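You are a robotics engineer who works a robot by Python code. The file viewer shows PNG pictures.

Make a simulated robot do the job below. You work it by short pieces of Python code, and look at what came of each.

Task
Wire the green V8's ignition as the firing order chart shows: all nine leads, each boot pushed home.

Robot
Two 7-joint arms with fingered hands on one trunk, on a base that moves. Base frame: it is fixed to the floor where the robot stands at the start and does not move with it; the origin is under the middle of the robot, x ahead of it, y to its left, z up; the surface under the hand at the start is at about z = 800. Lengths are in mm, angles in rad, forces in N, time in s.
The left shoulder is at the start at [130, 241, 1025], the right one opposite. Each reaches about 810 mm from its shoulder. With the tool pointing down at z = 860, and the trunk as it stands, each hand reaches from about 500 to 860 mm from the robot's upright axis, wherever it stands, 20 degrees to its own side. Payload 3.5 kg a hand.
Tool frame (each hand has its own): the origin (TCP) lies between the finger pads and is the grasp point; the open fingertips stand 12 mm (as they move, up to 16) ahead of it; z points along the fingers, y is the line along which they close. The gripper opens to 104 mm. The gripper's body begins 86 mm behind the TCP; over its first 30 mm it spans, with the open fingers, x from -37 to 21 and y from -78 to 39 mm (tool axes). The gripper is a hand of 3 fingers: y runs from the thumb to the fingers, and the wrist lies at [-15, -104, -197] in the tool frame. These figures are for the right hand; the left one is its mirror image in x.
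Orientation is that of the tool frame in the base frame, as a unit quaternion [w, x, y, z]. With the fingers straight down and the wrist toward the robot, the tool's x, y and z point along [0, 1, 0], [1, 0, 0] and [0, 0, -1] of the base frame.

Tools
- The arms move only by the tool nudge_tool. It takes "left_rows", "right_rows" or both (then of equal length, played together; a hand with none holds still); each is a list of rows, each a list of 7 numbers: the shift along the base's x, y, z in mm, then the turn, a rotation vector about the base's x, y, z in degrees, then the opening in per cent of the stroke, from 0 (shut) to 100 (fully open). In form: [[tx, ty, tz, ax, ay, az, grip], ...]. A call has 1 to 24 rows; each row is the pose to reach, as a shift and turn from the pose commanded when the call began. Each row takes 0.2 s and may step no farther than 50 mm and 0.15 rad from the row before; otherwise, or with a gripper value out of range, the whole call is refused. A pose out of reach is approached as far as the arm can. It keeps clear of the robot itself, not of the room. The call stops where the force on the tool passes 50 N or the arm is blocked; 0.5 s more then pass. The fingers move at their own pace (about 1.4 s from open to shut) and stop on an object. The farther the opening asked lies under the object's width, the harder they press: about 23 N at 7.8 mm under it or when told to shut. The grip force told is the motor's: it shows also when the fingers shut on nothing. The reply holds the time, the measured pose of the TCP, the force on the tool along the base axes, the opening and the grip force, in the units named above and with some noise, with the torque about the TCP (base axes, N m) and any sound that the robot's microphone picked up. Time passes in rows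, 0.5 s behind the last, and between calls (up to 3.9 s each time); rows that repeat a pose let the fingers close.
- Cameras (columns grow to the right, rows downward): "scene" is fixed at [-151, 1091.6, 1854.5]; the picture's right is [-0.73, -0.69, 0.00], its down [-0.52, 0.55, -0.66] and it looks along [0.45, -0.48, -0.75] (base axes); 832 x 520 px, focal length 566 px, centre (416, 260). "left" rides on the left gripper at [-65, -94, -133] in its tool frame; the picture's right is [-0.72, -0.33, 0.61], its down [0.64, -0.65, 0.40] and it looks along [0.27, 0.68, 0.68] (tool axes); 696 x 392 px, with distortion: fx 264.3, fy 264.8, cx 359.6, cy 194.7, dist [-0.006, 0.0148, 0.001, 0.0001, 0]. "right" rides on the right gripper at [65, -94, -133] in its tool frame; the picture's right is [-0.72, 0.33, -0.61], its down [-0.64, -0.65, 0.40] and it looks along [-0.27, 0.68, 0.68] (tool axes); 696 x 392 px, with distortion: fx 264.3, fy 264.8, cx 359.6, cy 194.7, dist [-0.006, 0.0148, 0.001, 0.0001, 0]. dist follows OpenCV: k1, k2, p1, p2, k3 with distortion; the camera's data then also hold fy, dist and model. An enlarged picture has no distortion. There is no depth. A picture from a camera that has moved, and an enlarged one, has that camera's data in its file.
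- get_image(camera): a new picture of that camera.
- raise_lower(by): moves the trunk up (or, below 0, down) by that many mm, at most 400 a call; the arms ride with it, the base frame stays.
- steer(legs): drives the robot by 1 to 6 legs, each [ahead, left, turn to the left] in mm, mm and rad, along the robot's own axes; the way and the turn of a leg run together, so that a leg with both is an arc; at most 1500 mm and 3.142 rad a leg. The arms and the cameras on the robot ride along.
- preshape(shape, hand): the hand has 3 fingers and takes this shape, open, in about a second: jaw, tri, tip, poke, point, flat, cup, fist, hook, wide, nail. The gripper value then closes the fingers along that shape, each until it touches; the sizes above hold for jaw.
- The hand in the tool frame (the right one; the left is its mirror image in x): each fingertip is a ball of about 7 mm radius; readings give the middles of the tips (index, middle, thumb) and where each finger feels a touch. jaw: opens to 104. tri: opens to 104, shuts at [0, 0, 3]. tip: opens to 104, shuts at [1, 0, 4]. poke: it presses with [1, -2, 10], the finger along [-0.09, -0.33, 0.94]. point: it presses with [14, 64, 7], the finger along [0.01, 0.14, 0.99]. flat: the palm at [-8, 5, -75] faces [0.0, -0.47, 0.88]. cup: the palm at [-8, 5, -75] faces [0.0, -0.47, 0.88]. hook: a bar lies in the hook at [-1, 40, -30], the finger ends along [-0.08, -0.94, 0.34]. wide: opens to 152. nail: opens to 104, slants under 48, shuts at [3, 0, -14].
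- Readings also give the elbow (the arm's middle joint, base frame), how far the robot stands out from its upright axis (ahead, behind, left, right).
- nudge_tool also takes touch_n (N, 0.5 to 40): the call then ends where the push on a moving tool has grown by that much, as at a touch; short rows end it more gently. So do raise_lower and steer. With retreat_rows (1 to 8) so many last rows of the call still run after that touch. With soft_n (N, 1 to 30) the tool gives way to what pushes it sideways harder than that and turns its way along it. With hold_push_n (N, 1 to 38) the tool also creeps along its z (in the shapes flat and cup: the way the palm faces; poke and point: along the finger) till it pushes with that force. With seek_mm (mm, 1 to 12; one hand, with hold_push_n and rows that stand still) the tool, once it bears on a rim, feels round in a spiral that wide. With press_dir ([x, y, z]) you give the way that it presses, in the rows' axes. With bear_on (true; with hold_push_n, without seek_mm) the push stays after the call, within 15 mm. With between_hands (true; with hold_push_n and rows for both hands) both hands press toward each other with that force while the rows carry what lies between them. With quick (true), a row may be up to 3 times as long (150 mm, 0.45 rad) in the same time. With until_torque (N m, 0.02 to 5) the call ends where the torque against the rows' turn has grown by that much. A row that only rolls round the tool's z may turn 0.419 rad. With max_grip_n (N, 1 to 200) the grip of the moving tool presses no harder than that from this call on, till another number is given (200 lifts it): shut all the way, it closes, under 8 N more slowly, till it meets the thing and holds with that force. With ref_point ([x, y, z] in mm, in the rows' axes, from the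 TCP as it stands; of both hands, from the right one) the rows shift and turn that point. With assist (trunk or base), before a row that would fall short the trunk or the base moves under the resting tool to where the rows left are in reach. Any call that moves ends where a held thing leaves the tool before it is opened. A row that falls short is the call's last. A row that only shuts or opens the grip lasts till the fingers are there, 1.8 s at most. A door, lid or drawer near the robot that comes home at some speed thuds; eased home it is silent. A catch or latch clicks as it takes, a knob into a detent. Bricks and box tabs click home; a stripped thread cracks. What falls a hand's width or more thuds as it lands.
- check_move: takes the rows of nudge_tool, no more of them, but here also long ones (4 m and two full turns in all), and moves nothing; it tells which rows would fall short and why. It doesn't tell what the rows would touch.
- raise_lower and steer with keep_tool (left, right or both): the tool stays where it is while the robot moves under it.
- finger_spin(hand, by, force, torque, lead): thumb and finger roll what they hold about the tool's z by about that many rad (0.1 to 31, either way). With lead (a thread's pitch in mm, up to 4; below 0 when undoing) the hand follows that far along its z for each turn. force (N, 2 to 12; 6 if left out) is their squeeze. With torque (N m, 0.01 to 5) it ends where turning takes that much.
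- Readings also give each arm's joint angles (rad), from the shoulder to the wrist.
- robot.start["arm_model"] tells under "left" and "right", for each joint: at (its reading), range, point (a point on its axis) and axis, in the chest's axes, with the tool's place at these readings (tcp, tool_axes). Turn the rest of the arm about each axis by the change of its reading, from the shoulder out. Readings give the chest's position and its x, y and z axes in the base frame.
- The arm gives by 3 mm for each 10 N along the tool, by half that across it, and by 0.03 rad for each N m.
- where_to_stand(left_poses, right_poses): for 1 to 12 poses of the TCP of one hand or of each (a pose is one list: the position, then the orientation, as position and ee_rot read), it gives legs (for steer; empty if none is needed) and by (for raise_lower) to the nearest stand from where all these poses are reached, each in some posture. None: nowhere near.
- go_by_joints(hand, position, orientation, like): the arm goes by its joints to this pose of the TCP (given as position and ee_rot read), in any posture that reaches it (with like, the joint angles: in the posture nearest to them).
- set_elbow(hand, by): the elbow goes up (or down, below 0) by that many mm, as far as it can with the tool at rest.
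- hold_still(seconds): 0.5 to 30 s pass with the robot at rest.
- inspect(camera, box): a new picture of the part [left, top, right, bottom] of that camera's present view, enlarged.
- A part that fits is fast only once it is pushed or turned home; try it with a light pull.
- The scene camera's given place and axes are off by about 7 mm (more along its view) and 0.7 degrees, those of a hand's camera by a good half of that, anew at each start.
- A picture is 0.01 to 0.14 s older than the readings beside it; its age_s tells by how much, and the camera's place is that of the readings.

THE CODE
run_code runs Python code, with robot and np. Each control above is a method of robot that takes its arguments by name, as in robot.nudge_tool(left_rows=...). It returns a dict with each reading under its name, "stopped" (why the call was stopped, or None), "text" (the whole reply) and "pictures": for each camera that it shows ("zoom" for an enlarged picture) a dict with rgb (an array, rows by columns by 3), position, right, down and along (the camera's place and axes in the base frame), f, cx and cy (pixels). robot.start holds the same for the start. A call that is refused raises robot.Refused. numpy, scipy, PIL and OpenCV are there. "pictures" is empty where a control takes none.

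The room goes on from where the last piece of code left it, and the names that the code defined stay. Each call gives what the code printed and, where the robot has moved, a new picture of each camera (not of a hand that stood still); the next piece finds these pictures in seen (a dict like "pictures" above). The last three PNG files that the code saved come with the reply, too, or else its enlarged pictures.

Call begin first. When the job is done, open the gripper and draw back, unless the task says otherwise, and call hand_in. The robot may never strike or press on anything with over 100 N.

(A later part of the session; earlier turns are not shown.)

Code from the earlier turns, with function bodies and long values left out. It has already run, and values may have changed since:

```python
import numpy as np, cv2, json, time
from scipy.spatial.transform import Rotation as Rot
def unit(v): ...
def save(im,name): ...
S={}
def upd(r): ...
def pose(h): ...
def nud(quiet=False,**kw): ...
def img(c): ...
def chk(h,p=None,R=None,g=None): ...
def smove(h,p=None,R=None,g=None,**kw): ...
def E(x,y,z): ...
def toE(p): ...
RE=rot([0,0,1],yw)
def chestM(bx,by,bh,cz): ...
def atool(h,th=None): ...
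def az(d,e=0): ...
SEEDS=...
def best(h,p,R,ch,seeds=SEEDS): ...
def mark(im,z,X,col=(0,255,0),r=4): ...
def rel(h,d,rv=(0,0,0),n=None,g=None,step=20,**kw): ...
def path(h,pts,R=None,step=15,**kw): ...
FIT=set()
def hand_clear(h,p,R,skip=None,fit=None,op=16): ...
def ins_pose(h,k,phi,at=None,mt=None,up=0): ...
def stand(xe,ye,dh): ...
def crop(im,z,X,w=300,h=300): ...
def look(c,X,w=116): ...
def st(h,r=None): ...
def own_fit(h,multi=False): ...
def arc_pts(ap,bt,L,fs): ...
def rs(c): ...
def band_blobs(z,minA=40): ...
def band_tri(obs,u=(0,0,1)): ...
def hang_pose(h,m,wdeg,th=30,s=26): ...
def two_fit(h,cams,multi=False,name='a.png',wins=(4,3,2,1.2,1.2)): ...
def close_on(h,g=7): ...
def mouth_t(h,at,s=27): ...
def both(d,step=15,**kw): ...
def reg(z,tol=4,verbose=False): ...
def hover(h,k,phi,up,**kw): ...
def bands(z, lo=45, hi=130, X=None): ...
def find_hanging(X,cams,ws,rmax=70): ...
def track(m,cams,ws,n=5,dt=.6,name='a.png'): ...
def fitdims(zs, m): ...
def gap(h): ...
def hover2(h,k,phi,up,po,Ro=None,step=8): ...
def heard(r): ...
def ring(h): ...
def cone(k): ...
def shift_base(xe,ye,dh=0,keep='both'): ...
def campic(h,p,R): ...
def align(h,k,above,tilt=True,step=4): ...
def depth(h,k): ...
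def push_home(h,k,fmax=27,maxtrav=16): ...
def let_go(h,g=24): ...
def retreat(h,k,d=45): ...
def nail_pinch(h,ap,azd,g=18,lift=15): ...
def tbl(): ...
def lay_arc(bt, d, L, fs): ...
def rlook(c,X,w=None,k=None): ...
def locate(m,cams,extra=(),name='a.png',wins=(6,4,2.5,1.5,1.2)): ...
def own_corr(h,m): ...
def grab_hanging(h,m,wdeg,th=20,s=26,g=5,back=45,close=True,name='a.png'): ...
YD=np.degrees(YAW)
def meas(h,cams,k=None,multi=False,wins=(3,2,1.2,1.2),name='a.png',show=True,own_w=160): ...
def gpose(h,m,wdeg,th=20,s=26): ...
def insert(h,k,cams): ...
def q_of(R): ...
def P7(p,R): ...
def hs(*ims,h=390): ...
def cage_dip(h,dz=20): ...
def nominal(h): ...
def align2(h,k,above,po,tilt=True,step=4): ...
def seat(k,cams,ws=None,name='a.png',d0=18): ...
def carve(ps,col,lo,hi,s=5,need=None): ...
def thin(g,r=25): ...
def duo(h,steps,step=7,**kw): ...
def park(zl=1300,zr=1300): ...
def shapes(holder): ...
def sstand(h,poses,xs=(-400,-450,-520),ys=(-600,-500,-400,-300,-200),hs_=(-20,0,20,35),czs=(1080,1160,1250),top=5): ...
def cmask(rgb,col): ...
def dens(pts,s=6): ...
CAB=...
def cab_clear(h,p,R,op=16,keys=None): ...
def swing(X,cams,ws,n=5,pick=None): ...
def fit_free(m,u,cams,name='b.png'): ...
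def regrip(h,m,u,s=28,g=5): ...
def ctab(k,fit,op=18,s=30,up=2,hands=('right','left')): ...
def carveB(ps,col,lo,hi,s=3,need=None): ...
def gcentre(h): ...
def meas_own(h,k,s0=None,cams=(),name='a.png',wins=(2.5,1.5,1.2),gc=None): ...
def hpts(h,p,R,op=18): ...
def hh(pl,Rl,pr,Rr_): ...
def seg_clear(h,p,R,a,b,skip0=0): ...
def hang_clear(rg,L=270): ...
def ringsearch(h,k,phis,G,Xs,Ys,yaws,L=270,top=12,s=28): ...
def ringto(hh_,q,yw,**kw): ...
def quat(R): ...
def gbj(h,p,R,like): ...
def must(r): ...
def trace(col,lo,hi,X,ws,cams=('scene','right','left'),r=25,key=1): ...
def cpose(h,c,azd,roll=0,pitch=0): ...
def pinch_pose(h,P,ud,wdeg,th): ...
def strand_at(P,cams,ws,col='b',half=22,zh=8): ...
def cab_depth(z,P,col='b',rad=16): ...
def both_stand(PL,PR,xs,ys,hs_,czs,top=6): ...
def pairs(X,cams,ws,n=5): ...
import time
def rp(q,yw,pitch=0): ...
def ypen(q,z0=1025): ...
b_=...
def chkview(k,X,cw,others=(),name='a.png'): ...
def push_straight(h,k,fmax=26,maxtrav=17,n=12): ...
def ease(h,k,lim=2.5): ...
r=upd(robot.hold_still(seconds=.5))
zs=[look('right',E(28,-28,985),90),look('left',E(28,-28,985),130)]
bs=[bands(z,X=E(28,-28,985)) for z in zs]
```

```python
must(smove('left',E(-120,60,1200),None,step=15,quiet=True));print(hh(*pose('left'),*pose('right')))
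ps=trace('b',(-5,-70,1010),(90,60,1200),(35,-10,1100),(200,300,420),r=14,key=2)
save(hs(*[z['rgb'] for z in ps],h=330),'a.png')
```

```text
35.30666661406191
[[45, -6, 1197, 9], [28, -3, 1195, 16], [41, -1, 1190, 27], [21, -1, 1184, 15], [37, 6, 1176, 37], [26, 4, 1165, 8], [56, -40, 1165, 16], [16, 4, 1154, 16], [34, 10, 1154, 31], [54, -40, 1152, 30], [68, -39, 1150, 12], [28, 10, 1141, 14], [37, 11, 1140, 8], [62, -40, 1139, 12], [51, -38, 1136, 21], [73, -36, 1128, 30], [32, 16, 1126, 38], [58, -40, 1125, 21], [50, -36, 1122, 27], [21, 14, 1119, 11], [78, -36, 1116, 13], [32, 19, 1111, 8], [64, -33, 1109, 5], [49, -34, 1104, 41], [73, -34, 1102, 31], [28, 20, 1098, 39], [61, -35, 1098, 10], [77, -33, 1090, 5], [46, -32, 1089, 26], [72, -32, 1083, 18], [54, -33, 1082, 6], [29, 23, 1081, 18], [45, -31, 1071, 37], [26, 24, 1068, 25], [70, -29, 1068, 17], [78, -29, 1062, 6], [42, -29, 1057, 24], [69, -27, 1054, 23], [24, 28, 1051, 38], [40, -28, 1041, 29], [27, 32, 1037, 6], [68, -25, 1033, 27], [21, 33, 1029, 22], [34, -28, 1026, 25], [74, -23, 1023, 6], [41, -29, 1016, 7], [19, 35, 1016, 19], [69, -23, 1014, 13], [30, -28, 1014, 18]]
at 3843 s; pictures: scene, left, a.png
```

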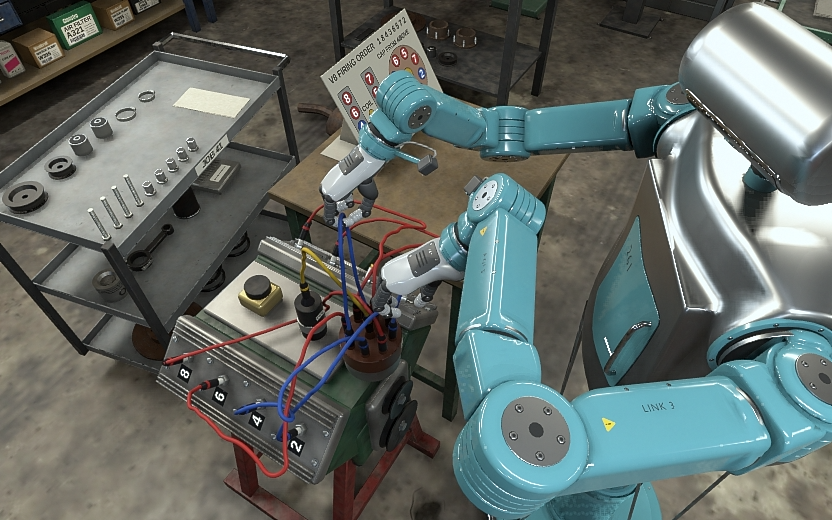

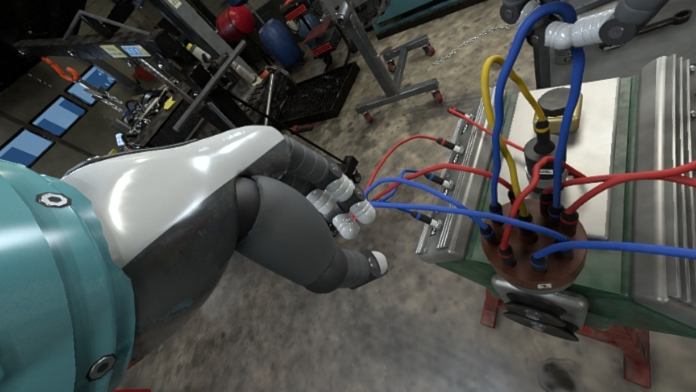

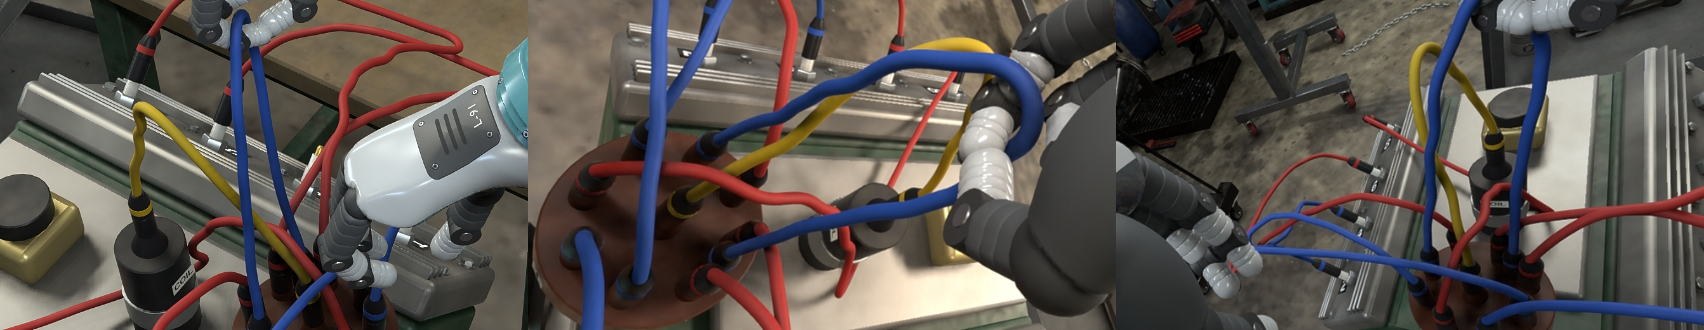

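```python
P=E(49,-34,1104);ud=unit(RE@np.array([.12,-.09,1]))
CAB['3n']=dens(np.array([E(*q) for q in [(16,40,1000),(21,33,1029),(26,24,1068),(28,20,1098),(32,16,1126),(34,10,1154),(38,2,1185)]])) if True else None
print(len(CAB['3n']))
for th in (55,66,78):
  for w in (-60,-45,-30,-15,0,15,30):
    p,R=pinch_pose('left',P,ud,YD+w,th)
    wr=p+R@np.array([15,-104,-197]);cam=p+R@np.array([-65,-94,-133])
    print(th,w,'hh',round(hh(p,R,*pose('right'))),[(k,cab_clear('left',p,R,26,[k])[0]) for k in ('1','2','5','7','8','y','3n')],toE(wr).round().tolist(),toE(cam).round().tolist(),chk('left',p,R)[0])
```

```text
30
55 -60 hh 22 [('1', 74), ('2', 79), ('5', 59), ('7', 59), ('8', 46), ('y', 0), ('3n', 731)] [-113.0, 53.0, 1234.0] [-53.0, -29.0, 1249.0] True
55 -45 hh 8 [('1', 72), ('2', 82), ('5', 57), ('7', 56), ('8', 44), ('y', -5), ('3n', 750)] [-132.0, 4.0, 1232.0] [-53.0, -61.0, 1246.0] True
55 -30 hh 12 [('1', 71), ('2', 78), ('5', 55), ('7', 53), ('8', 43), ('y', -8), ('3n', 764)] [-138.0, -49.0, 1228.0] [-45.0, -91.0, 1242.0] True
55 -15 hh 23 [('1', 71), ('2', 70), ('5', 54), ('7', 52), ('8', 42), ('y', 0), ('3n', 775)] [-130.0, -101.0, 1223.0] [-30.0, -118.0, 1238.0] True
55 0 hh 24 [('1', 68), ('2', 64), ('5', 54), ('7', 51), ('8', 43), ('y', 7), ('3n', 788)] [-109.0, -148.0, 1216.0] [-8.0, -140.0, 1233.0] True
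55 15 hh 31 [('1', 55), ('2', 62), ('5', 55), ('7', 52), ('8', 43), ('y', 15), ('3n', 795)] [-77.0, -189.0, 1208.0] [18.0, -155.0, 1229.0] True
55 30 hh 32 [('1', 45), ('2', 61), ('5', 57), ('7', 52), ('8', 44), ('y', 23), ('3n', 800)] [-35.0, -219.0, 1200.0] [48.0, -163.0, 1225.0] False
66 -60 hh 41 [('1', 73), ('2', 61), ('5', 59), ('7', 59), ('8', 46), ('y', -6), ('3n', 726)] [-125.0, 70.0, 1202.0] [-66.0, -8.0, 1236.0] True
66 -45 hh 32 [('1', 69), ('2', 67), ('5', 57), ('7', 56), ('8', 44), ('y', -2), ('3n', 747)] [-148.0, 18.0, 1200.0] [-71.0, -43.0, 1233.0] True
66 -30 hh 27 [('1', 67), ('2', 67), ('5', 55), ('7', 53), ('8', 43), ('y', -8), ('3n', 765)] [-156.0, -38.0, 1196.0] [-68.0, -78.0, 1230.0] True
66 -15 hh 38 [('1', 63), ('2', 62), ('5', 54), ('7', 52), ('8', 42), ('y', -2), ('3n', 775)] [-150.0, -94.0, 1191.0] [-55.0, -111.0, 1225.0] True
66 0 hh 41 [('1', 57), ('2', 57), ('5', 54), ('7', 51), ('8', 42), ('y', 5), ('3n', 789)] [-130.0, -146.0, 1183.0] [-34.0, -139.0, 1220.0] True
66 15 hh 43 [('1', 37), ('2', 55), ('5', 55), ('7', 49), ('8', 42), ('y', 13), ('3n', 797)] [-96.0, -190.0, 1175.0] [-6.0, -160.0, 1215.0] True
66 30 hh 42 [('1', 20), ('2', 55), ('5', 57), ('7', 48), ('8', 43), ('y', 21), ('3n', 800)] [-53.0, -224.0, 1167.0] [26.0, -174.0, 1210.0] False
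78 -60 hh 49 [('1', 70), ('2', 35), ('5', 60), ('7', 59), ('8', 44), ('y', -8), ('3n', 724)] [-134.0, 82.0, 1163.0] [-79.0, 13.0, 1216.0] True
78 -45 hh 48 [('1', 66), ('2', 45), ('5', 57), ('7', 56), ('8', 43), ('y', -4), ('3n', 746)] [-159.0, 29.0, 1162.0] [-89.0, -25.0, 1214.0] True
78 -30 hh 47 [('1', 59), ('2', 46), ('5', 55), ('7', 53), ('8', 42), ('y', -7), ('3n', 765)] [-169.0, -29.0, 1158.0] [-89.0, -65.0, 1210.0] True
78 -15 hh 47 [('1', 53), ('2', 49), ('5', 54), ('7', 52), ('8', 41), ('y', -4), ('3n', 776)] [-164.0, -87.0, 1152.0] [-78.0, -103.0, 1206.0] True
78 0 hh 47 [('1', 41), ('2', 48), ('5', 54), ('7', 50), ('8', 41), ('y', 4), ('3n', 789)] [-144.0, -142.0, 1144.0] [-58.0, -137.0, 1200.0] True
78 15 hh 48 [('1', 18), ('2', 48), ('5', 54), ('7', 46), ('8', 42), ('y', 10), ('3n', 796)] [-111.0, -189.0, 1136.0] [-30.0, -164.0, 1194.0] True
78 30 hh 50 [('1', -6), ('2', 47), ('5', 53), ('7', 44), ('8', 42), ('y', 19), ('3n', 801)] [-67.0, -226.0, 1128.0] [4.0, -183.0, 1189.0] False
at 3846 s; pictures: scene
```

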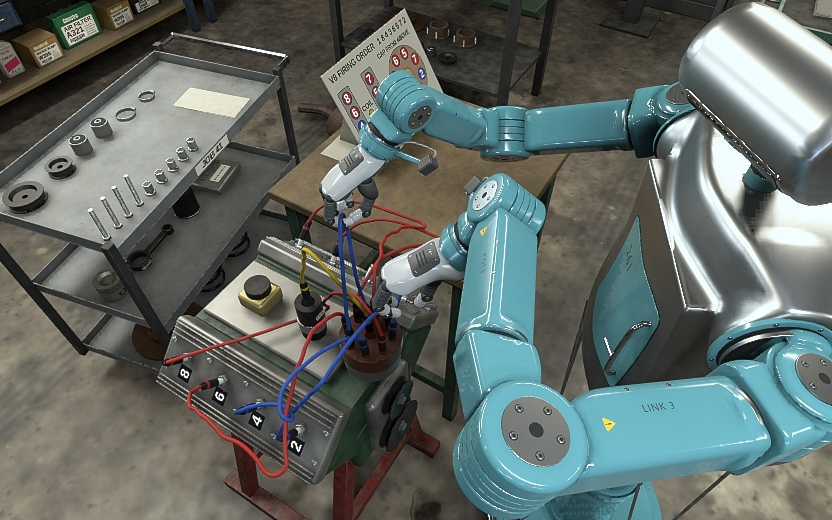

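```python
CAB['3n']=dens([(16,40,1000),(21,33,1029),(26,24,1068),(28,20,1098),(32,16,1126),(34,10,1154),(38,2,1185)]);print(toE(CAB['3n'][0]))
print([(w,cab_clear('left',*pinch_pose('left',P,ud,YD+w,66),26,['3n'])[0]) for w in (-15,0,8,15)])
out=[]
for (x,y,z) in ((130,-100,1060),(140,-130,1070),(150,-120,1100),(150,-150,1090),(160,-110,1070),(170,-140,1080)):
  for wl in (-60,-40,-20,0):
    pl,Rl=pinch_pose('left',E(x,y,z),np.array([0,0,1.]),YD+wl,66)
    cl=cab_clear('left',pl,Rl,10,['1','2','5','7','8','y'])
    for wr_ in (70,90,110,130):
      for th in (22,):
        pr,Rr_=gpose('right',E(x,y,z-155),YD+wr_,th,27)
        cr=cab_clear('right',pr,Rr_,36,['1','5','7','8','y']);hc=hand_clear('right',pr,Rr_,None,fit=FIT,op=36)
        out.append((round(min(hh(pl,Rl,pr,Rr_)-10,cl[0]+10,cr[0]+20,hc[0])),(x,y,z),wl,wr_,round(hh(pl,Rl,pr,Rr_)),cl[:2],cr[:2],hc))
out.sort(key=lambda t:-t[0])
for o in out[:30]: print(o)
```

```text
[  16.   40. 1000.]
[(-15, -8), (0, 4), (8, 9), (15, 12)]
(7, (130, -100, 1060), -40, 130, 17, (3, '1'), (9, '7'), (41.6, 'coilbody'))
(7, (140, -130, 1070), -60, 110, 17, (15, 'y'), (16, '7'), (55.1, 'cover-1'))
(7, (140, -130, 1070), -40, 130, 17, (4, '1'), (31, '7'), (54.8, 'cover-1'))
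(7, (150, -120, 1100), -60, 110, 17, (13, 'y'), (42, '7'), (76.0, 'coilbody'))
(7, (150, -120, 1100), -40, 130, 17, (38, '1'), (55, '7'), (69.2, 'coilbody'))
(7, (150, -150, 1090), -60, 110, 17, (36, 'y'), (40, '7'), (78.9, 'cover-1'))
(7, (150, -150, 1090), -40, 130, 17, (22, '1'), (51, '7'), (76.6, 'cover-1'))
(7, (160, -110, 1070), -40, 130, 17, (18, '1'), (29, '7'), (57.5, 'top'))
(7, (170, -140, 1080), -60, 110, 17, (21, 'y'), (36, '7'), (66.6, 'cover-1'))
(7, (170, -140, 1080), -40, 130, 17, (21, '1'), (52, '7'), (65.1, 'cover-1'))
(5, (140, -130, 1070), -60, 130, 15, (15, 'y'), (31, '7'), (54.8, 'cover-1'))
(5, (150, -120, 1100), -60, 130, 15, (13, 'y'), (55, '7'), (69.2, 'coilbody'))
(5, (150, -150, 1090), -60, 130, 15, (36, 'y'), (51, '7'), (76.6, 'cover-1'))
(5, (170, -140, 1080), -60, 130, 15, (21, 'y'), (52, '7'), (65.1, 'cover-1'))
(4, (130, -100, 1060), -60, 110, 17, (-6, 'y'), (-6, '7'), (47.5, 'top'))
(4, (130, -100, 1060), -60, 130, 15, (-6, 'y'), (9, '7'), (41.6, 'coilbody'))
(1, (160, -110, 1070), -60, 110, 17, (-9, 'y'), (20, '7'), (56.2, 'cover-1'))
(1, (160, -110, 1070), -60, 130, 15, (-9, 'y'), (29, '7'), (57.5, 'top'))
(-7, (130, -100, 1060), -60, 90, 3, (-6, 'y'), (-27, '7'), (46.8, 'cover-1'))
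(-7, (130, -100, 1060), -40, 110, 3, (3, '1'), (-6, '7'), (47.5, 'top'))
(-7, (130, -100, 1060), -20, 130, 3, (-14, '1'), (9, '7'), (41.6, 'coilbody'))
(-7, (140, -130, 1070), -60, 90, 3, (15, 'y'), (-3, '7'), (56.6, 'cover-1'))
(-7, (140, -130, 1070), -40, 110, 3, (4, '1'), (16, '7'), (55.1, 'cover-1'))
(-7, (140, -130, 1070), -20, 130, 3, (-8, '1'), (31, '7'), (54.8, 'cover-1'))
(-7, (150, -120, 1100), -60, 90, 3, (13, 'y'), (22, '7'), (84.1, 'coilbody'))
(-7, (150, -120, 1100), -40, 110, 3, (38, '1'), (42, '7'), (76.0, 'coilbody'))
(-7, (150, -120, 1100), -20, 130, 3, (24, '1'), (55, '7'), (69.2, 'coilbody'))
(-7, (150, -150, 1090), -60, 90, 3, (36, 'y'), (26, '7'), (82.0, 'cover-1'))
(-7, (150, -150, 1090), -40, 110, 3, (22, '1'), (40, '7'), (78.9, 'cover-1'))
(-7, (150, -150, 1090), -20, 130, 3, (11, '1'), (51, '7'), (76.6, 'cover-1'))
at 3846 s; pictures: none, as the robot has not moved
```

```python
def hhw(pl,Rl,pr,Rr_):
    A,ra=hpts('left',pl,Rl);B,rb=hpts('right',pr,Rr_);D=np.linalg.norm(A[:,None]-B[None],axis=2)-ra[:,None]-rb[None];i,j=np.unravel_index(D.argmin(),D.shape)
    return round(D[i,j]),((A[i]-pl)@Rl).round().astype(int).tolist(),((B[j]-pr)@Rr_).round().astype(int).tolist()
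P2=E(51.5,-38,1136);rg=toE(ring('right'))
for yw in (53,75,95):
    for th in (66,78):
        print(yw,th,[hhw(*pinch_pose('left',P2,ud,YD+w,th),*rp(rg,yw)) for w in (0,10)])
for drop in (155,170,185):
  for th in (22,28,34):
    for thl in (66,78):
      pl,Rl=pinch_pose('left',E(150,-130,1100),np.array([0,0,1.]),YD-40,thl)
      print(drop,th,thl,[hhw(pl,Rl,*gpose('right',E(150,-130,1100-drop),YD+w,th,27))[0] for w in (70,90,110,130,150)],hhw(pl,Rl,*gpose('right',E(150,-130,1100-drop),YD+110,th,27)))
```

```text
53 66 [(13, [-8, 27, -17], [6, 16, 4]), (14, [-8, 27, -17], [6, 16, 4])]
53 78 [(17, [-8, 26, -12], [6, 16, 4]), (17, [-8, 26, -12], [6, 16, 4])]
75 66 [(10, [-9, 29, -22], [6, 16, 4]), (11, [-9, 29, -22], [6, 16, 4])]
75 78 [(14, [-8, 27, -17], [6, 16, 4]), (15, [-8, 26, -12], [6, 16, 4])]
95 66 [(9, [-9, 30, -27], [6, 16, 4]), (9, [-9, 30, -27], [6, 16, 4])]
95 78 [(13, [-9, 29, -22], [6, 16, 4]), (13, [-8, 27, -17], [6, 16, 4])]
155 22 66 [-37, -17, 3, 17, 15] (3, [0, -35, -52], [65, -94, -140])
155 22 78 [-32, -14, 6, 17, 12] (6, [0, -34, -52], [65, -94, -140])
155 28 66 [-27, -6, 12, 30, 25] (12, [0, -35, -52], [65, -94, -140])
155 28 78 [-26, -3, 15, 28, 23] (15, [0, -34, -52], [65, -94, -140])
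155 34 66 [-20, 5, 24, 41, 36] (24, [0, -35, -52], [65, -94, -140])
155 34 78 [-14, 7, 27, 39, 34] (27, [0, -34, -52], [65, -94, -140])
170 22 66 [-31, -14, 3, 22, 23] (3, [0, -35, -52], [65, -94, -140])
170 22 78 [-36, -17, 3, 23, 21] (3, [0, -34, -52], [65, -94, -140])
170 28 66 [-21, -4, 12, 31, 34] (12, [0, -35, -52], [65, -94, -140])
170 28 78 [-29, -6, 12, 32, 32] (12, [0, -34, -52], [65, -94, -140])
170 34 66 [-16, 6, 24, 39, 45] (24, [0, -35, -52], [65, -94, -140])
170 34 78 [-15, 5, 25, 40, 43] (25, [0, -34, -52], [65, -94, -140])
185 22 66 [-20, -7, 8, 26, 34] (8, [0, -35, -52], [65, -94, -140])
185 22 78 [-32, -12, 4, 24, 32] (4, [0, -34, -52], [65, -94, -140])
185 28 66 [-12, 3, 16, 32, 42] (16, [0, -35, -52], [65, -94, -140])
185 28 78 [-24, -4, 14, 32, 42] (14, [0, -34, -52], [65, -94, -140])
185 34 66 [-9, 11, 28, 40, 48] (28, [0, -35, -52], [65, -94, -140])
185 34 78 [-14, 7, 26, 40, 48] (26, [0, -34, -52], [65, -94, -140])
at 3846 s; pictures: none, as the robot has not moved
```

```python
at=atool('right',np.radians(28));mt=np.array([0,1,3.])+at*27
t0=time.time()
for wl,wr_ in ((-55,115),(-40,130)):
    print(wl,wr_)
    PL=[pinch_pose('left',E(150,-135,1095),np.array([0,0,1.]),YD+wl,66)]
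    PR=[gpose('right',E(150,-135,940),YD+wr_,28,27),ins_pose('right','p3',-85,at,mt,0)]
    o=both_stand(PL,PR,(-400,-440,-480),(-200,-130,-60,10),(-20,-8,4,16),(1150,1220,1290),top=5)
    print(time.time()-t0)
```

```text
-55 115
(0.61, -440, -200, 4, 1290, [0.63, 0.61, 0.69])
(0.6, -480, -200, 4, 1150, [0.6, 0.66, 0.88])
(0.59, -480, -200, 4, 1220, [0.64, 0.59, 0.62])
(0.54, -440, -200, 4, 1220, [0.54, 0.69, 0.74])
(0.53, -400, -200, 16, 1220, [0.53, 0.72, 0.88])
91
7.27076530456543
-40 130
(0.49, -400, -200, 4, 1290, [0.49, 0.63, 0.88])
(0.49, -440, -200, 4, 1220, [0.49, 0.61, 0.74])
(0.49, -480, -200, 4, 1150, [0.49, 0.56, 0.88])
(0.47, -440, -200, 4, 1290, [0.47, 0.49, 0.69])
(0.44, -480, -200, 4, 1220, [0.48, 0.44, 0.62])
72
13.728698968887329
at 3846 s; pictures: none, as the robot has not moved
```

```python
P=E(49.5,-35,1112)
pp,Rp=pinch_pose('left',P,ud,YD+8,66);wv=az(YD+8)
pre=pp-wv*70
p0,R0=pose('left');rv=Rot.from_matrix(Rp@R0.T).as_rotvec()
mid=E(-110,10,1165)
def pathchk(h,poses,n=6,op=26):
    o='left' if h=='right' else 'right'
    for (a,Ra),(b,Rb_) in zip(poses[:-1],poses[1:]):
        rv=Rot.from_matrix(Rb_@Ra.T).as_rotvec();res=[]
        for t in np.linspace(0,1,n):
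            p=a+(b-a)*t;R=Rot.from_rotvec(rv*t).as_matrix()@Ra;d={h:(p,R),o:pose(o)}
            res.append((round(hh(*d['left'],*d['right'])),cab_clear(h,p,R,op)[:2]))
        print(res)
pathchk('left',[(p0,R0),(mid,Rp),(pre,Rp),(pp,Rp)])
print(chk('left',mid,Rp))
```

```text
[(35, (133, '2')), (40, (130, '2')), (46, (127, '2')), (54, (122, '2')), (63, (118, '2')), (73, (114, '2'))]
[(73, (114, '2')), (66, (98, '2')), (64, (83, '2')), (64, (70, '2')), (69, (57, '1')), (71, (45, '1'))]
[(71, (45, '1')), (64, (43, '3n')), (58, (33, '3n')), (50, (24, '3n')), (43, (15, '3n')), (35, (9, '3n'))]
(False, 'left hand would fall short: row 7, 8, 9, 10 (row 7: joint 6, 7 at its end (1 is at the shoulder); short by 5.0 mm and 0.087 rad; the last pose is in reach with the trunk moved by 100.0 mm; with assist the robot looks for a place from which the rows are in reach)\nleft fingertips at the last pose, as now bent (base frame): [[210.0, 726.0, 1173.0], [201.0, 724.0, 1159.0], [217.0, 691.0, 1162.0]]')
at 3848 s; pictures: scene
```

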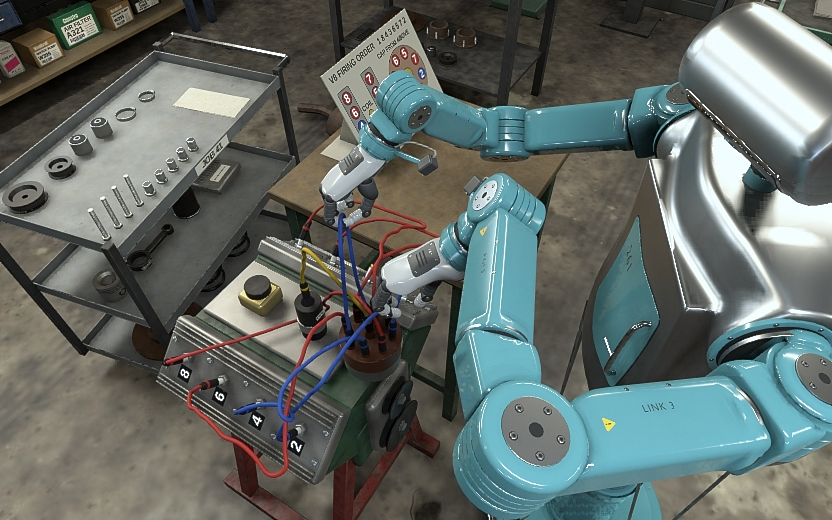

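```python
PL=[(pp-wv*90+[0,0,20],Rp),(pp,Rp),(pp+RE@np.array([50,-50,30.]),Rp)]
PR=[pose('right'),(pose('right')[0]+RE@np.array([70,-70,50.]),pose('right')[1])]
o=both_stand(PL,PR,(-480,-530,-580),(-260,-200,-140),(4,14,25),(1200,1260,1320),top=10)
```

```text
(0.11, -480, -260, 14, 1320, [0.19, 0.23, 0.11, 0.41, 0.5])
(0.1, -480, -200, 4, 1320, [0.12, 0.19, 0.1, 0.35, 0.38])
(0.09, -480, -260, 14, 1260, [0.1, 0.19, 0.09, 0.41, 0.48])
(0.04, -480, -200, 4, 1260, [0.04, 0.13, 0.06, 0.34, 0.36])
(0.03, -480, -260, 14, 1200, [0.03, 0.12, 0.05, 0.39, 0.44])
5
at 3848 s; pictures: none, as the robot has not moved
```

```python
t0=time.time()
for th in (50,66):
  for w in (-25,-12,0):
    pp,Rp=pinch_pose('left',P,ud,YD+w,th);wv=az(YD+w)
    PL=[(pp-wv*80+[0,0,20],Rp),(pp,Rp)]
    print(th,w,'hh',round(hh(pp,Rp,*pose('right'))),[(k,cab_clear('left',pp,Rp,22,[k])[0]) for k in ('y','3n')])
    o=both_stand(PL,PR[:1],(-440,-496,-550),(-260,-196,-130),(4,14,25),(1320,),top=3)
    ch=chestM(*stand(-496,-196,25),1317);print('  here',[None if (b_:=best('left',p,R,ch,SEEDS[:2])) is None else round(b_[0],2) for p,R in PL])
print(time.time()-t0)
```

```text
50 -25 hh 8 [('y', 1), ('3n', -9)]
(0.37, -550, -260, 25, 1320, [0.46, 0.37, 0.63])
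(0.34, -496, -260, 25, 1320, [0.34, 0.47, 0.7])
(0.31, -496, -260, 14, 1320, [0.31, 0.37, 0.38])
24
  here [0.22, 0.32]
50 -12 hh 6 [('y', 7), ('3n', -4)]
(0.23, -550, -260, 25, 1320, [0.27, 0.23, 0.63])
(0.21, -496, -260, 14, 1320, [0.21, 0.24, 0.38])
(0.21, -550, -260, 14, 1320, [0.22, 0.38, 0.21])
23
  here [0.08, 0.17]
50 0 hh 10 [('y', 13), ('3n', 3)]
(0.15, -440, -260, 4, 1320, [0.15, 0.16, 0.19])
(0.13, -440, -260, 14, 1320, [0.15, 0.13, 0.46])
(0.13, -440, -260, 25, 1320, [0.13, 0.16, 0.66])
16
  here [0.04, 0.04]
66 -25 hh 21 [('y', -3), ('3n', -9)]
(0.45, -496, -260, 25, 1320, [0.45, 0.45, 0.7])
(0.41, -550, -196, 14, 1320, [0.51, 0.41, 0.51])
(0.39, -550, -130, 4, 1320, [0.43, 0.39, 0.41])
24
  here [0.47, 0.32]
66 -12 hh 33 [('y', 5), ('3n', -3)]
(0.32, -496, -260, 14, 1320, [0.32, 0.43, 0.38])
(0.31, -496, -260, 25, 1320, [0.41, 0.31, 0.7])
(0.3, -496, -196, 14, 1320, [0.34, 0.3, 0.61])
24
  here [0.27, 0.18]
66 0 hh 35 [('y', 10), ('3n', 5)]
(0.3, -496, -260, 14, 1320, [0.31, 0.3, 0.38])
(0.26, -440, -260, 14, 1320, [0.26, 0.32, 0.46])
(0.23, -440, -260, 25, 1320, [0.26, 0.23, 0.66])
21
  here [0.1, 0.06]
10.732338428497314
at 3848 s; pictures: none, as the robot has not moved
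```

```python
pp,Rp=pinch_pose('left',P,ud,YD-12,66);wv=az(YD-12);pre=pp-wv*75+[0,0,15]
p0,R0=pose('left')
mid=E(-90,20,1165)
pathchk('left',[(p0,R0),(mid,Rp),(pre,Rp),(pp,Rp)])
must(smove('left',mid,Rp,g=26,step=15,astep=4,quiet=True,max_grip_n=200))
must(smove('left',pre,Rp,step=10,quiet=True,touch_n=4));print(np.round(S['left_joint angles'],2))
upd(robot.hold_still(seconds=.5))
g,ps=strand_at(P,('left','right','scene'),(160,150,90),half=18,zh=6)
print(np.mean(g,axis=0).round(1),np.ptp(g,axis=0).round(1))
ims=[]
for z in ps:
    im=z['rgb'].copy();mark(im,z,P,(0,255,0),4);ims.append(crop(im,z,P,420,390))
save(np.hstack(ims),'a.png')
```

```text
[(35, (133, '2')), (42, (127, '2')), (50, (119, '2')), (59, (111, '2')), (68, (103, '2')), (78, (95, '2'))]
[(78, (95, '2')), (68, (85, '2')), (60, (76, '2')), (54, (64, '3n')), (50, (51, '3n')), (47, (40, '3n'))]
[(47, (40, '3n')), (40, (28, '3n')), (35, (18, '3n')), (32, (9, '3n')), (32, (1, '3n')), (33, (-5, '3n'))]
[ 1.2  0.1 -1.6  1.9 -0.1 -1.8  2.8]
[  53.8  -33.7 1112. ] [24. 12. 12.]
at 3859 s; pictures: scene, left, a.png
```

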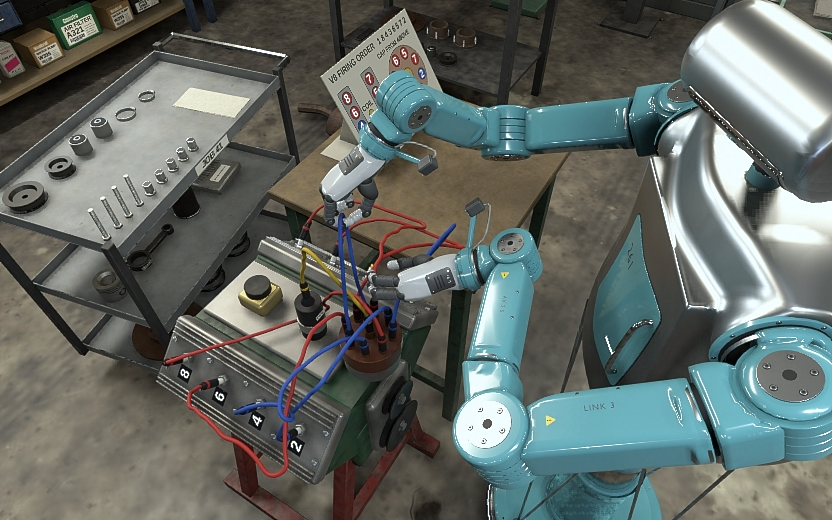

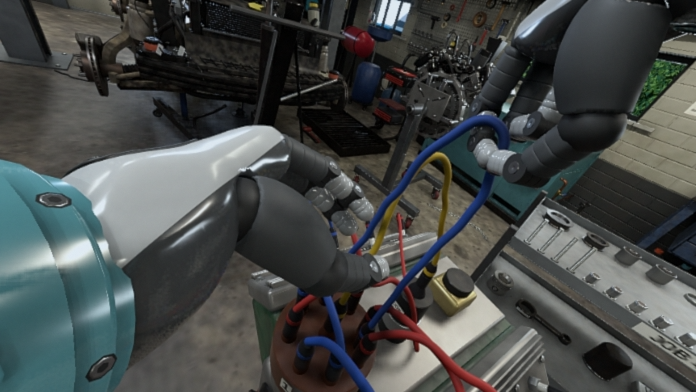

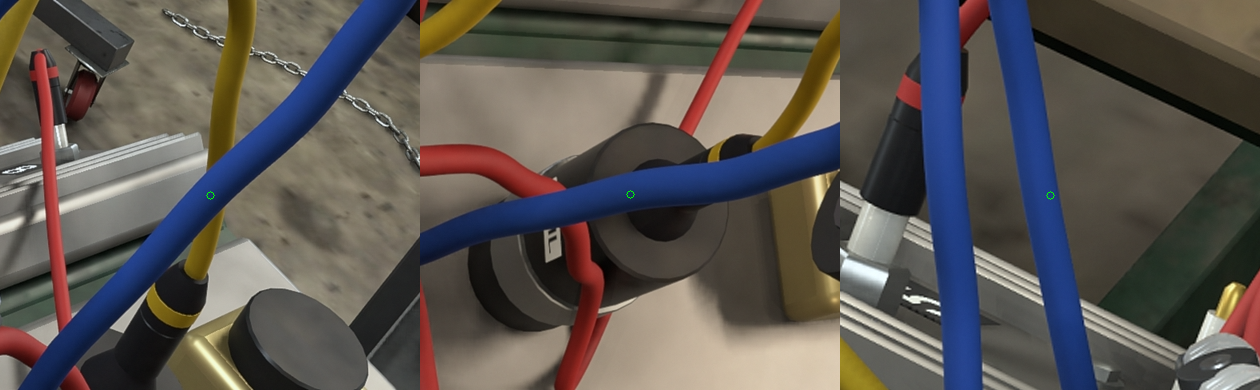

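```python
P=E(50.5,-34.5,1112)
pp,Rp=pinch_pose('left',P,ud,YD-12,66)
must(smove('left',pp-wv*25,Rp,step=8,quiet=True,touch_n=4))
must(smove('left',pp,Rp,step=4,quiet=True,touch_n=4))
z1=look('left',P,160)
r=nud(left_rows=[[0,0,0,0,0,0,g] for g in (18,12,6,0,0,0)],max_grip_n=14);st('left',r)
z2=look('left',P,160);z3=look('scene',P,90)
save(np.hstack([crop(z['rgb'],z,P,420,390) for z in (z1,z2,z3)]),'a.png');print(np.round(S['left_joint angles'],2))
```

```text
stop=None | l p=[370.0, 696.1, 1111.3] F=[-0.4, 0.1, -0.3] w=5.7 g=14.2 || left joints allow a turn about the tool's z of: [3.491, -1.047]
 tips [[-9.1, 10.2, 3.2], [7.3, 7.6, 4.0], [-0.7, -8.0, 1.0]] touch None
[ 1.1 -0.  -1.4  1.5 -0.1 -1.6  2.6]
at 3869 s; pictures: scene, left, a.png
```

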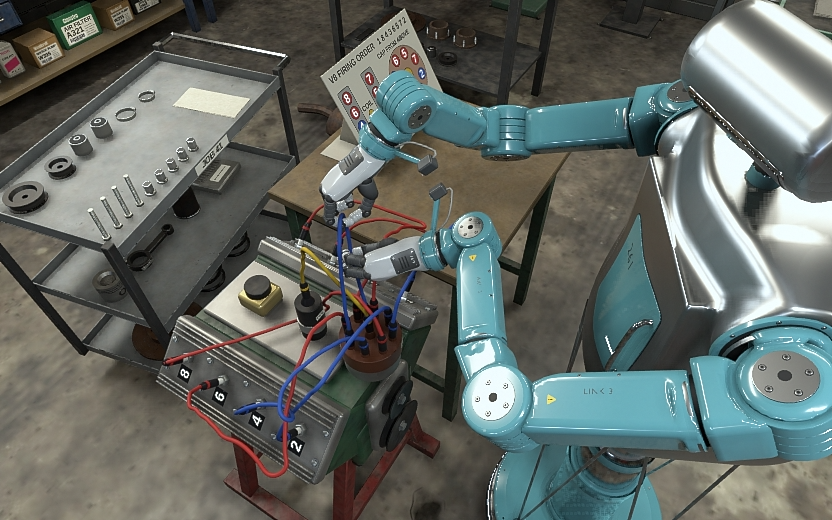

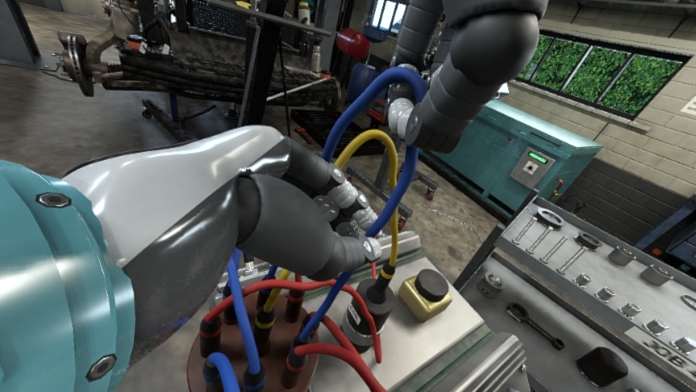

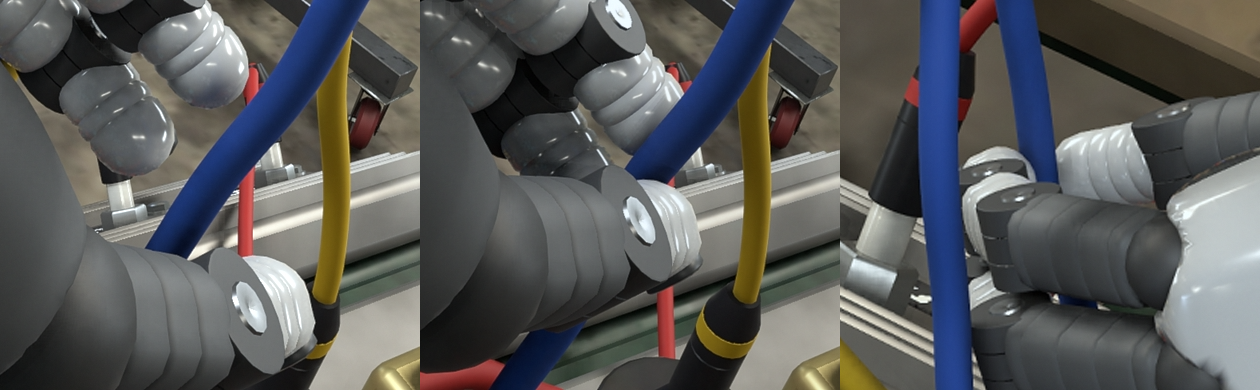

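```python
def lpinch(): p,R=pose('left');return p+R@[0,0,2.]
p,R=pose('left')
must(smove('left',p+RE@np.array([-38,2,0.]),None,step=5,quiet=True,touch_n=4));print(toE(lpinch()).round(),S['left_contact_force'],S['right_contact_force'])
for i in range(8):
    r=rel('left',RE@np.array([-.8,.3,2.5]),n=2,quiet=True);F=np.array(S['left_contact_force']);print(toE(lpinch()).round(),F,S['left_grip_width'],heard(r))
    if np.linalg.norm(F)>6: break
save(hs(look('left',E(28,-28,995),170)['rgb'],look('scene',E(20,-20,995),80)['rgb'],h=450),'a.png')
```

```text
stop=stopped in row 8 (left hand): the force on the tool changed by as much as was asked; the commanded pose now lies on the row's line, as far along as the tool got | l p=[342.8, 691.3, 1113.7] F=[0.7, -0.4, 1.8] w=6.0 g=14.5 || left joints allow a turn about the tool's z of: [3.665, -1.222] / stopped in row 8 (left hand): the force on the tool changed by as much as was asked; the commanded pose now lies on the row's line, as far along as the tool got
Traceback (most recent call last):
  File "code425", line 3, in <module>
    must(smove('left',p+RE@np.array([-38,2,0.]),None,step=5,quiet=True,touch_n=4));print(toE(lpinch()).round(),S['left_contact_force'],S['right_contact_force'])
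    ~~~~^^^^^^^^^^^^^^^^^^^^^^^^^^^^^^^^^^^^^^^^^^^^^^^^^^^^^^^^^^^^^^^^^^^^^^^^^^
  File "code298", line 3, in must
    if r['stopped']: raise SystemError('stopped: '+r['stopped'][:80])
                     ^^^^^^^^^^^^^^^^^^^^^^^^^^^^^^^^^^^^^^^^^^^^^^^^
SystemError: stopped: stopped in row 8 (left hand): the force on the tool changed by as much as was as
at 3873 s; pictures: scene, left
```

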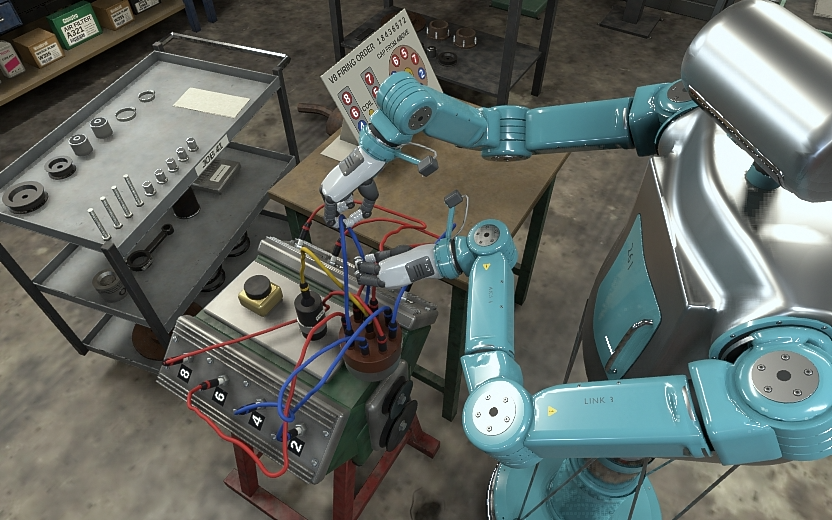

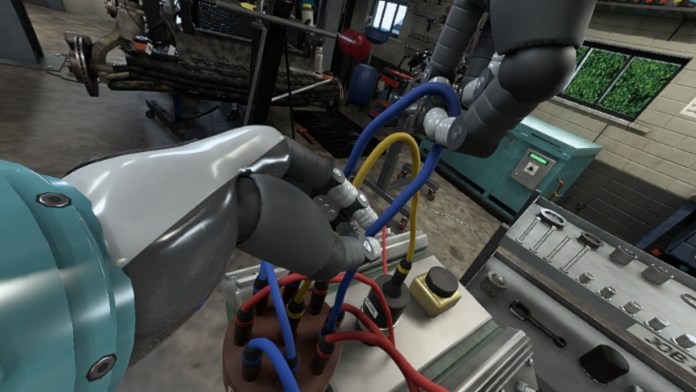

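```python
print(toE(lpinch()).round(),S['left_contact_force'],S['right_contact_force'])
for i in range(9):
    r=rel('left',RE@np.array([-.8,.3,2.5]),n=2,quiet=True);F=np.array(S['left_contact_force']);print(toE(lpinch()).round(),F,S['right_contact_force'],S['left_grip_width'],heard(r))
    if np.linalg.norm(F)>6: break
save(hs(look('left',E(28,-28,995),170)['rgb'],look('scene',E(20,-20,995),80)['rgb'],h=450),'a.png')
```

```text
[  21.  -34. 1113.] [0.7, -0.4, 1.8] [-1.1, 0.1, -1.5]
[  20.  -31. 1114.] [-0.7 -0.2 -0.5] [0.2, 0.5, -0.2] 6.0 []
[  19.  -33. 1115.] [ 0.8  0.7 -2.3] [-0.3, 0.3, 1.0] 6.0 []
[  19.  -32. 1118.] [ 0.4  0.6 -2.9] [-0.4, 0.9, 1.2] 5.9 []
[  19.  -32. 1122.] [ 0.  -0.4 -3.3] [0.4, 0.9, 1.4] 5.9 []
[  18.  -31. 1124.] [-1.8 -0.9 -3.6] [0.2, 0.7, 3.3] 5.9 []
[  17.  -32. 1126.] [-1.  -0.3 -4.2] [0.5, 0.8, 1.8] 5.9 []
[  15.  -31. 1129.] [-2.5 -0.7 -4.5] [1.3, 0.8, 3.1] 5.9 []
[  14.  -31. 1131.] [-1.8 -1.3 -4.1] [1.1, 1.0, 3.8] 5.9 []
[  15.  -32. 1133.] [-1.7 -1.8 -3.3] [1.1, 0.6, 3.3] 6.1 []
at 3882 s; pictures: scene, left, a.png
```

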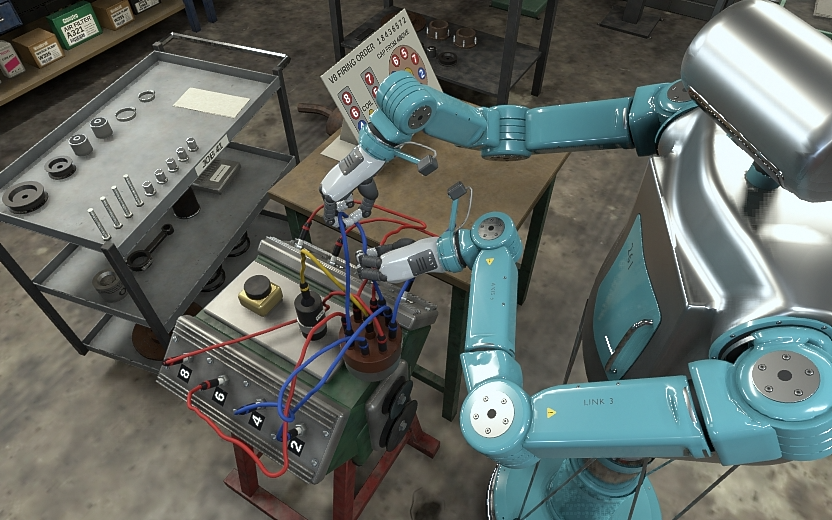

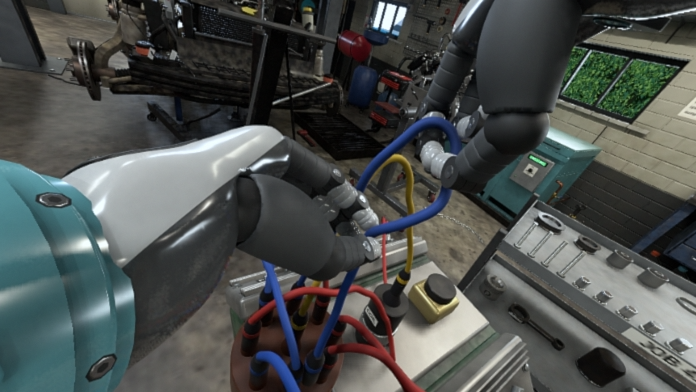

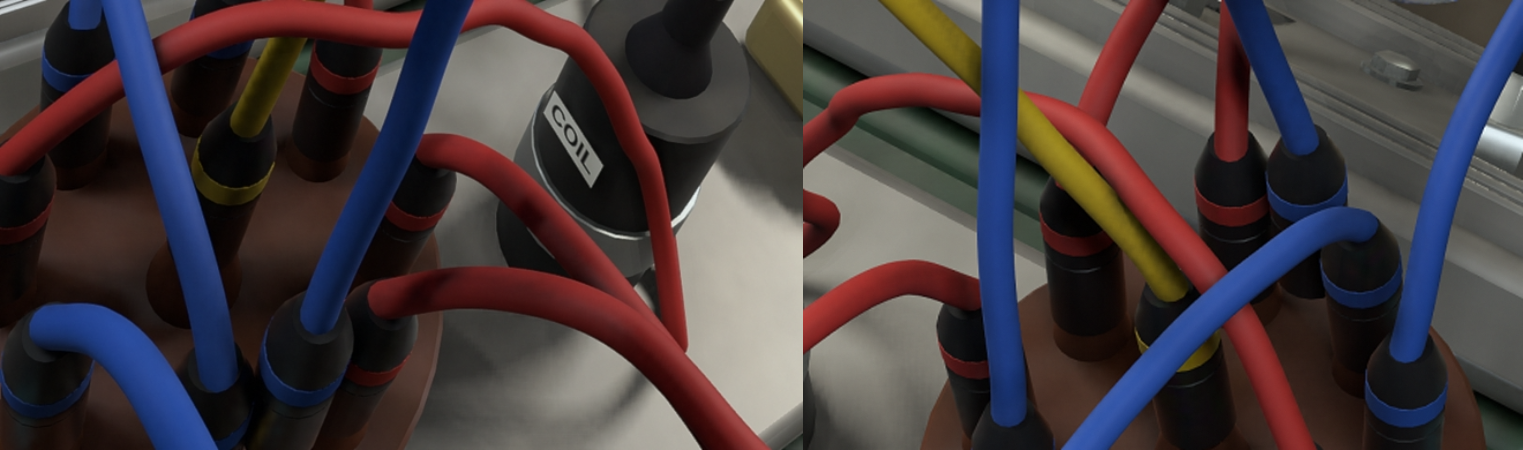

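```python
rel('left',RE@np.array([2,0,-8.]),n=3,quiet=True);print(S['left_contact_force'],S['right_contact_force'],hhw(*pose('left'),*pose('right')))
r=nud(right_rows=[[0,0,0,0,0,0,g] for g in (8,16,24,32,34,34)],max_grip_n=200);st('right',r)
p,R=pose('right')
for q in (p+[0,0,30],p+RE@np.array([15,-10,70.]),p+RE@np.array([60,-60,130.])): print(hhw(*pose('left'),q,R))
r=must(path('right',[p+[0,0,30],p+RE@np.array([15,-10,70.])],step=6,quiet=True,touch_n=4));print(S['right_contact_force'],S['left_contact_force'],S['left_grip_width'],S['left_grip_force'])
save(hs(look('scene',E(30,-10,1150),240)['rgb'],img('left')['rgb'],h=450),'a.png')
```

```text
[-1.0, -0.2, -2.9] [1.1, 0.4, 2.0] (31, [-70, -100, -150], [65, -94, -140])
stop=None | r p=[371.7, 691.9, 1181.7] F=[-0.8, -0.7, 1.8] w=37.6 g=0.0 || right joints allow a turn about the tool's z of: [2.094, -1.396]
 tips [[0.8, 25.8, -14.9], [-9.0, -3.8, -48.5], [0.6, -26.6, -14.5]] touch None
(55, [-70, -100, -150], [65, -94, -140])
(93, [-70, -100, -150], [65, -94, -140])
(162, [-65, -94, -140], [0, -27, -19])
stop=stopped in row 3 (right hand): the force on the tool changed by as much as was asked; the commanded pose now lies on the row's line, as far along as the tool got | r p=[371.3, 693.4, 1187.2] F=[-1.0, -0.2, -0.3] w=39.9 g=0.0 || right joints allow a turn about the tool's z of: [2.094, -1.396] / stopped in row 3 (right hand): the force on the tool changed by as much as was asked; the commanded pose now lies on the row's line, as far along as the tool got
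Traceback (most recent call last):
  File "code427", line 5, in <module>
    r=must(path('right',[p+[0,0,30],p+RE@np.array([15,-10,70.])],step=6,quiet=True,touch_n=4));print(S['right_contact_force'],S['left_contact_force'],S['left_grip_width'],S['left_grip_force'])
  File "code298", line 3, in must
    if r['stopped']: raise SystemError('stopped: '+r['stopped'][:80])
                     ^^^^^^^^^^^^^^^^^^^^^^^^^^^^^^^^^^^^^^^^^^^^^^^^
SystemError: stopped: stopped in row 3 (right hand): the force on the tool changed by as much as was a
at 3887 s; pictures: scene, right, left
```

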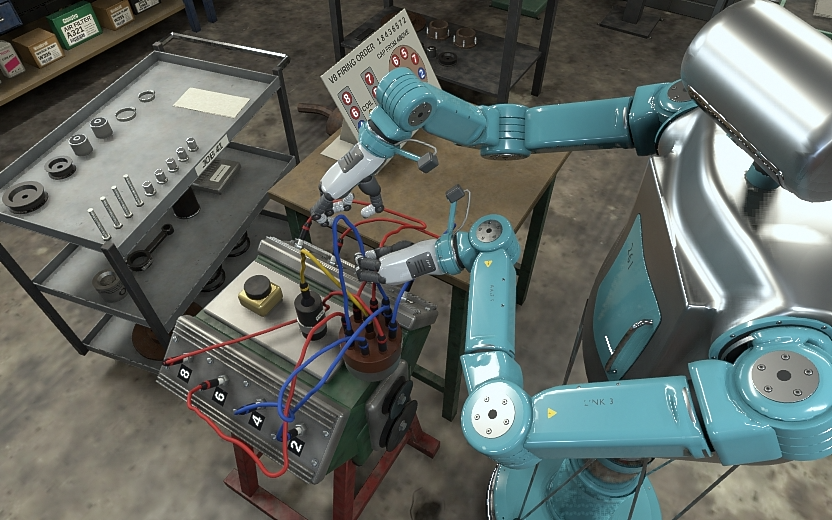

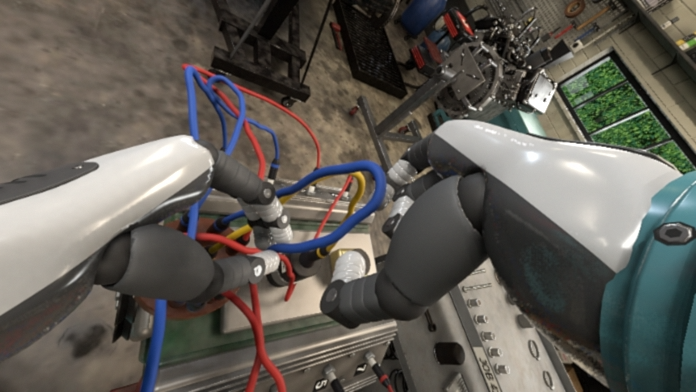

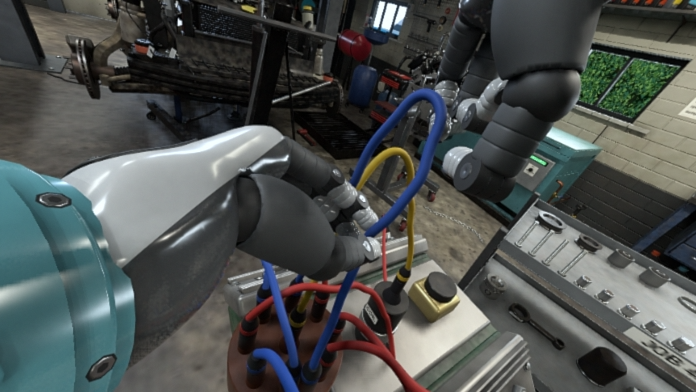

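```python
p,R=pose('right')
r=must(path('right',[p+RE@np.array([12,0,15.]),p+RE@np.array([25,-10,60.]),p+RE@np.array([70,-70,110.]),p+RE@np.array([90,-260,130.])],step=12,quiet=True));print(S['right_contact_force'],S['left_contact_force'],S['left_grip_width'],S['left_grip_force'])
print(toE(pose('right')[0]).round(),np.round(S['right_joint angles'],2))
# lift the pinch so that the boot clears the cap and its leads
p,R=pose('left')
r=path('left',[p+RE@np.array([0,0,40.]),p+RE@np.array([10,-10,105.])],step=6,quiet=True,touch_n=4);print(r and r['stopped'],S['left_contact_force'],toE(lpinch()).round(),np.round(S['left_joint angles'],2))
save(hs(look('scene',E(30,-10,1150),260)['rgb'],img('right')['rgb'],h=450),'a.png')
```

```text
[-0.2, 0.3, 0.4] [0.1, -0.3, -0.4] 5.6 13.9
[ 138. -297. 1317.] [ 1.4  0.8 -0.5  1.4  1.2 -1.8 -0.1]
None [0.0, 0.3, -2.0] [  26.  -41. 1233.] [ 1.3 -0.  -1.3  1.7 -0.  -1.9  2.5]
at 3900 s; pictures: scene, right, left, a.png
```

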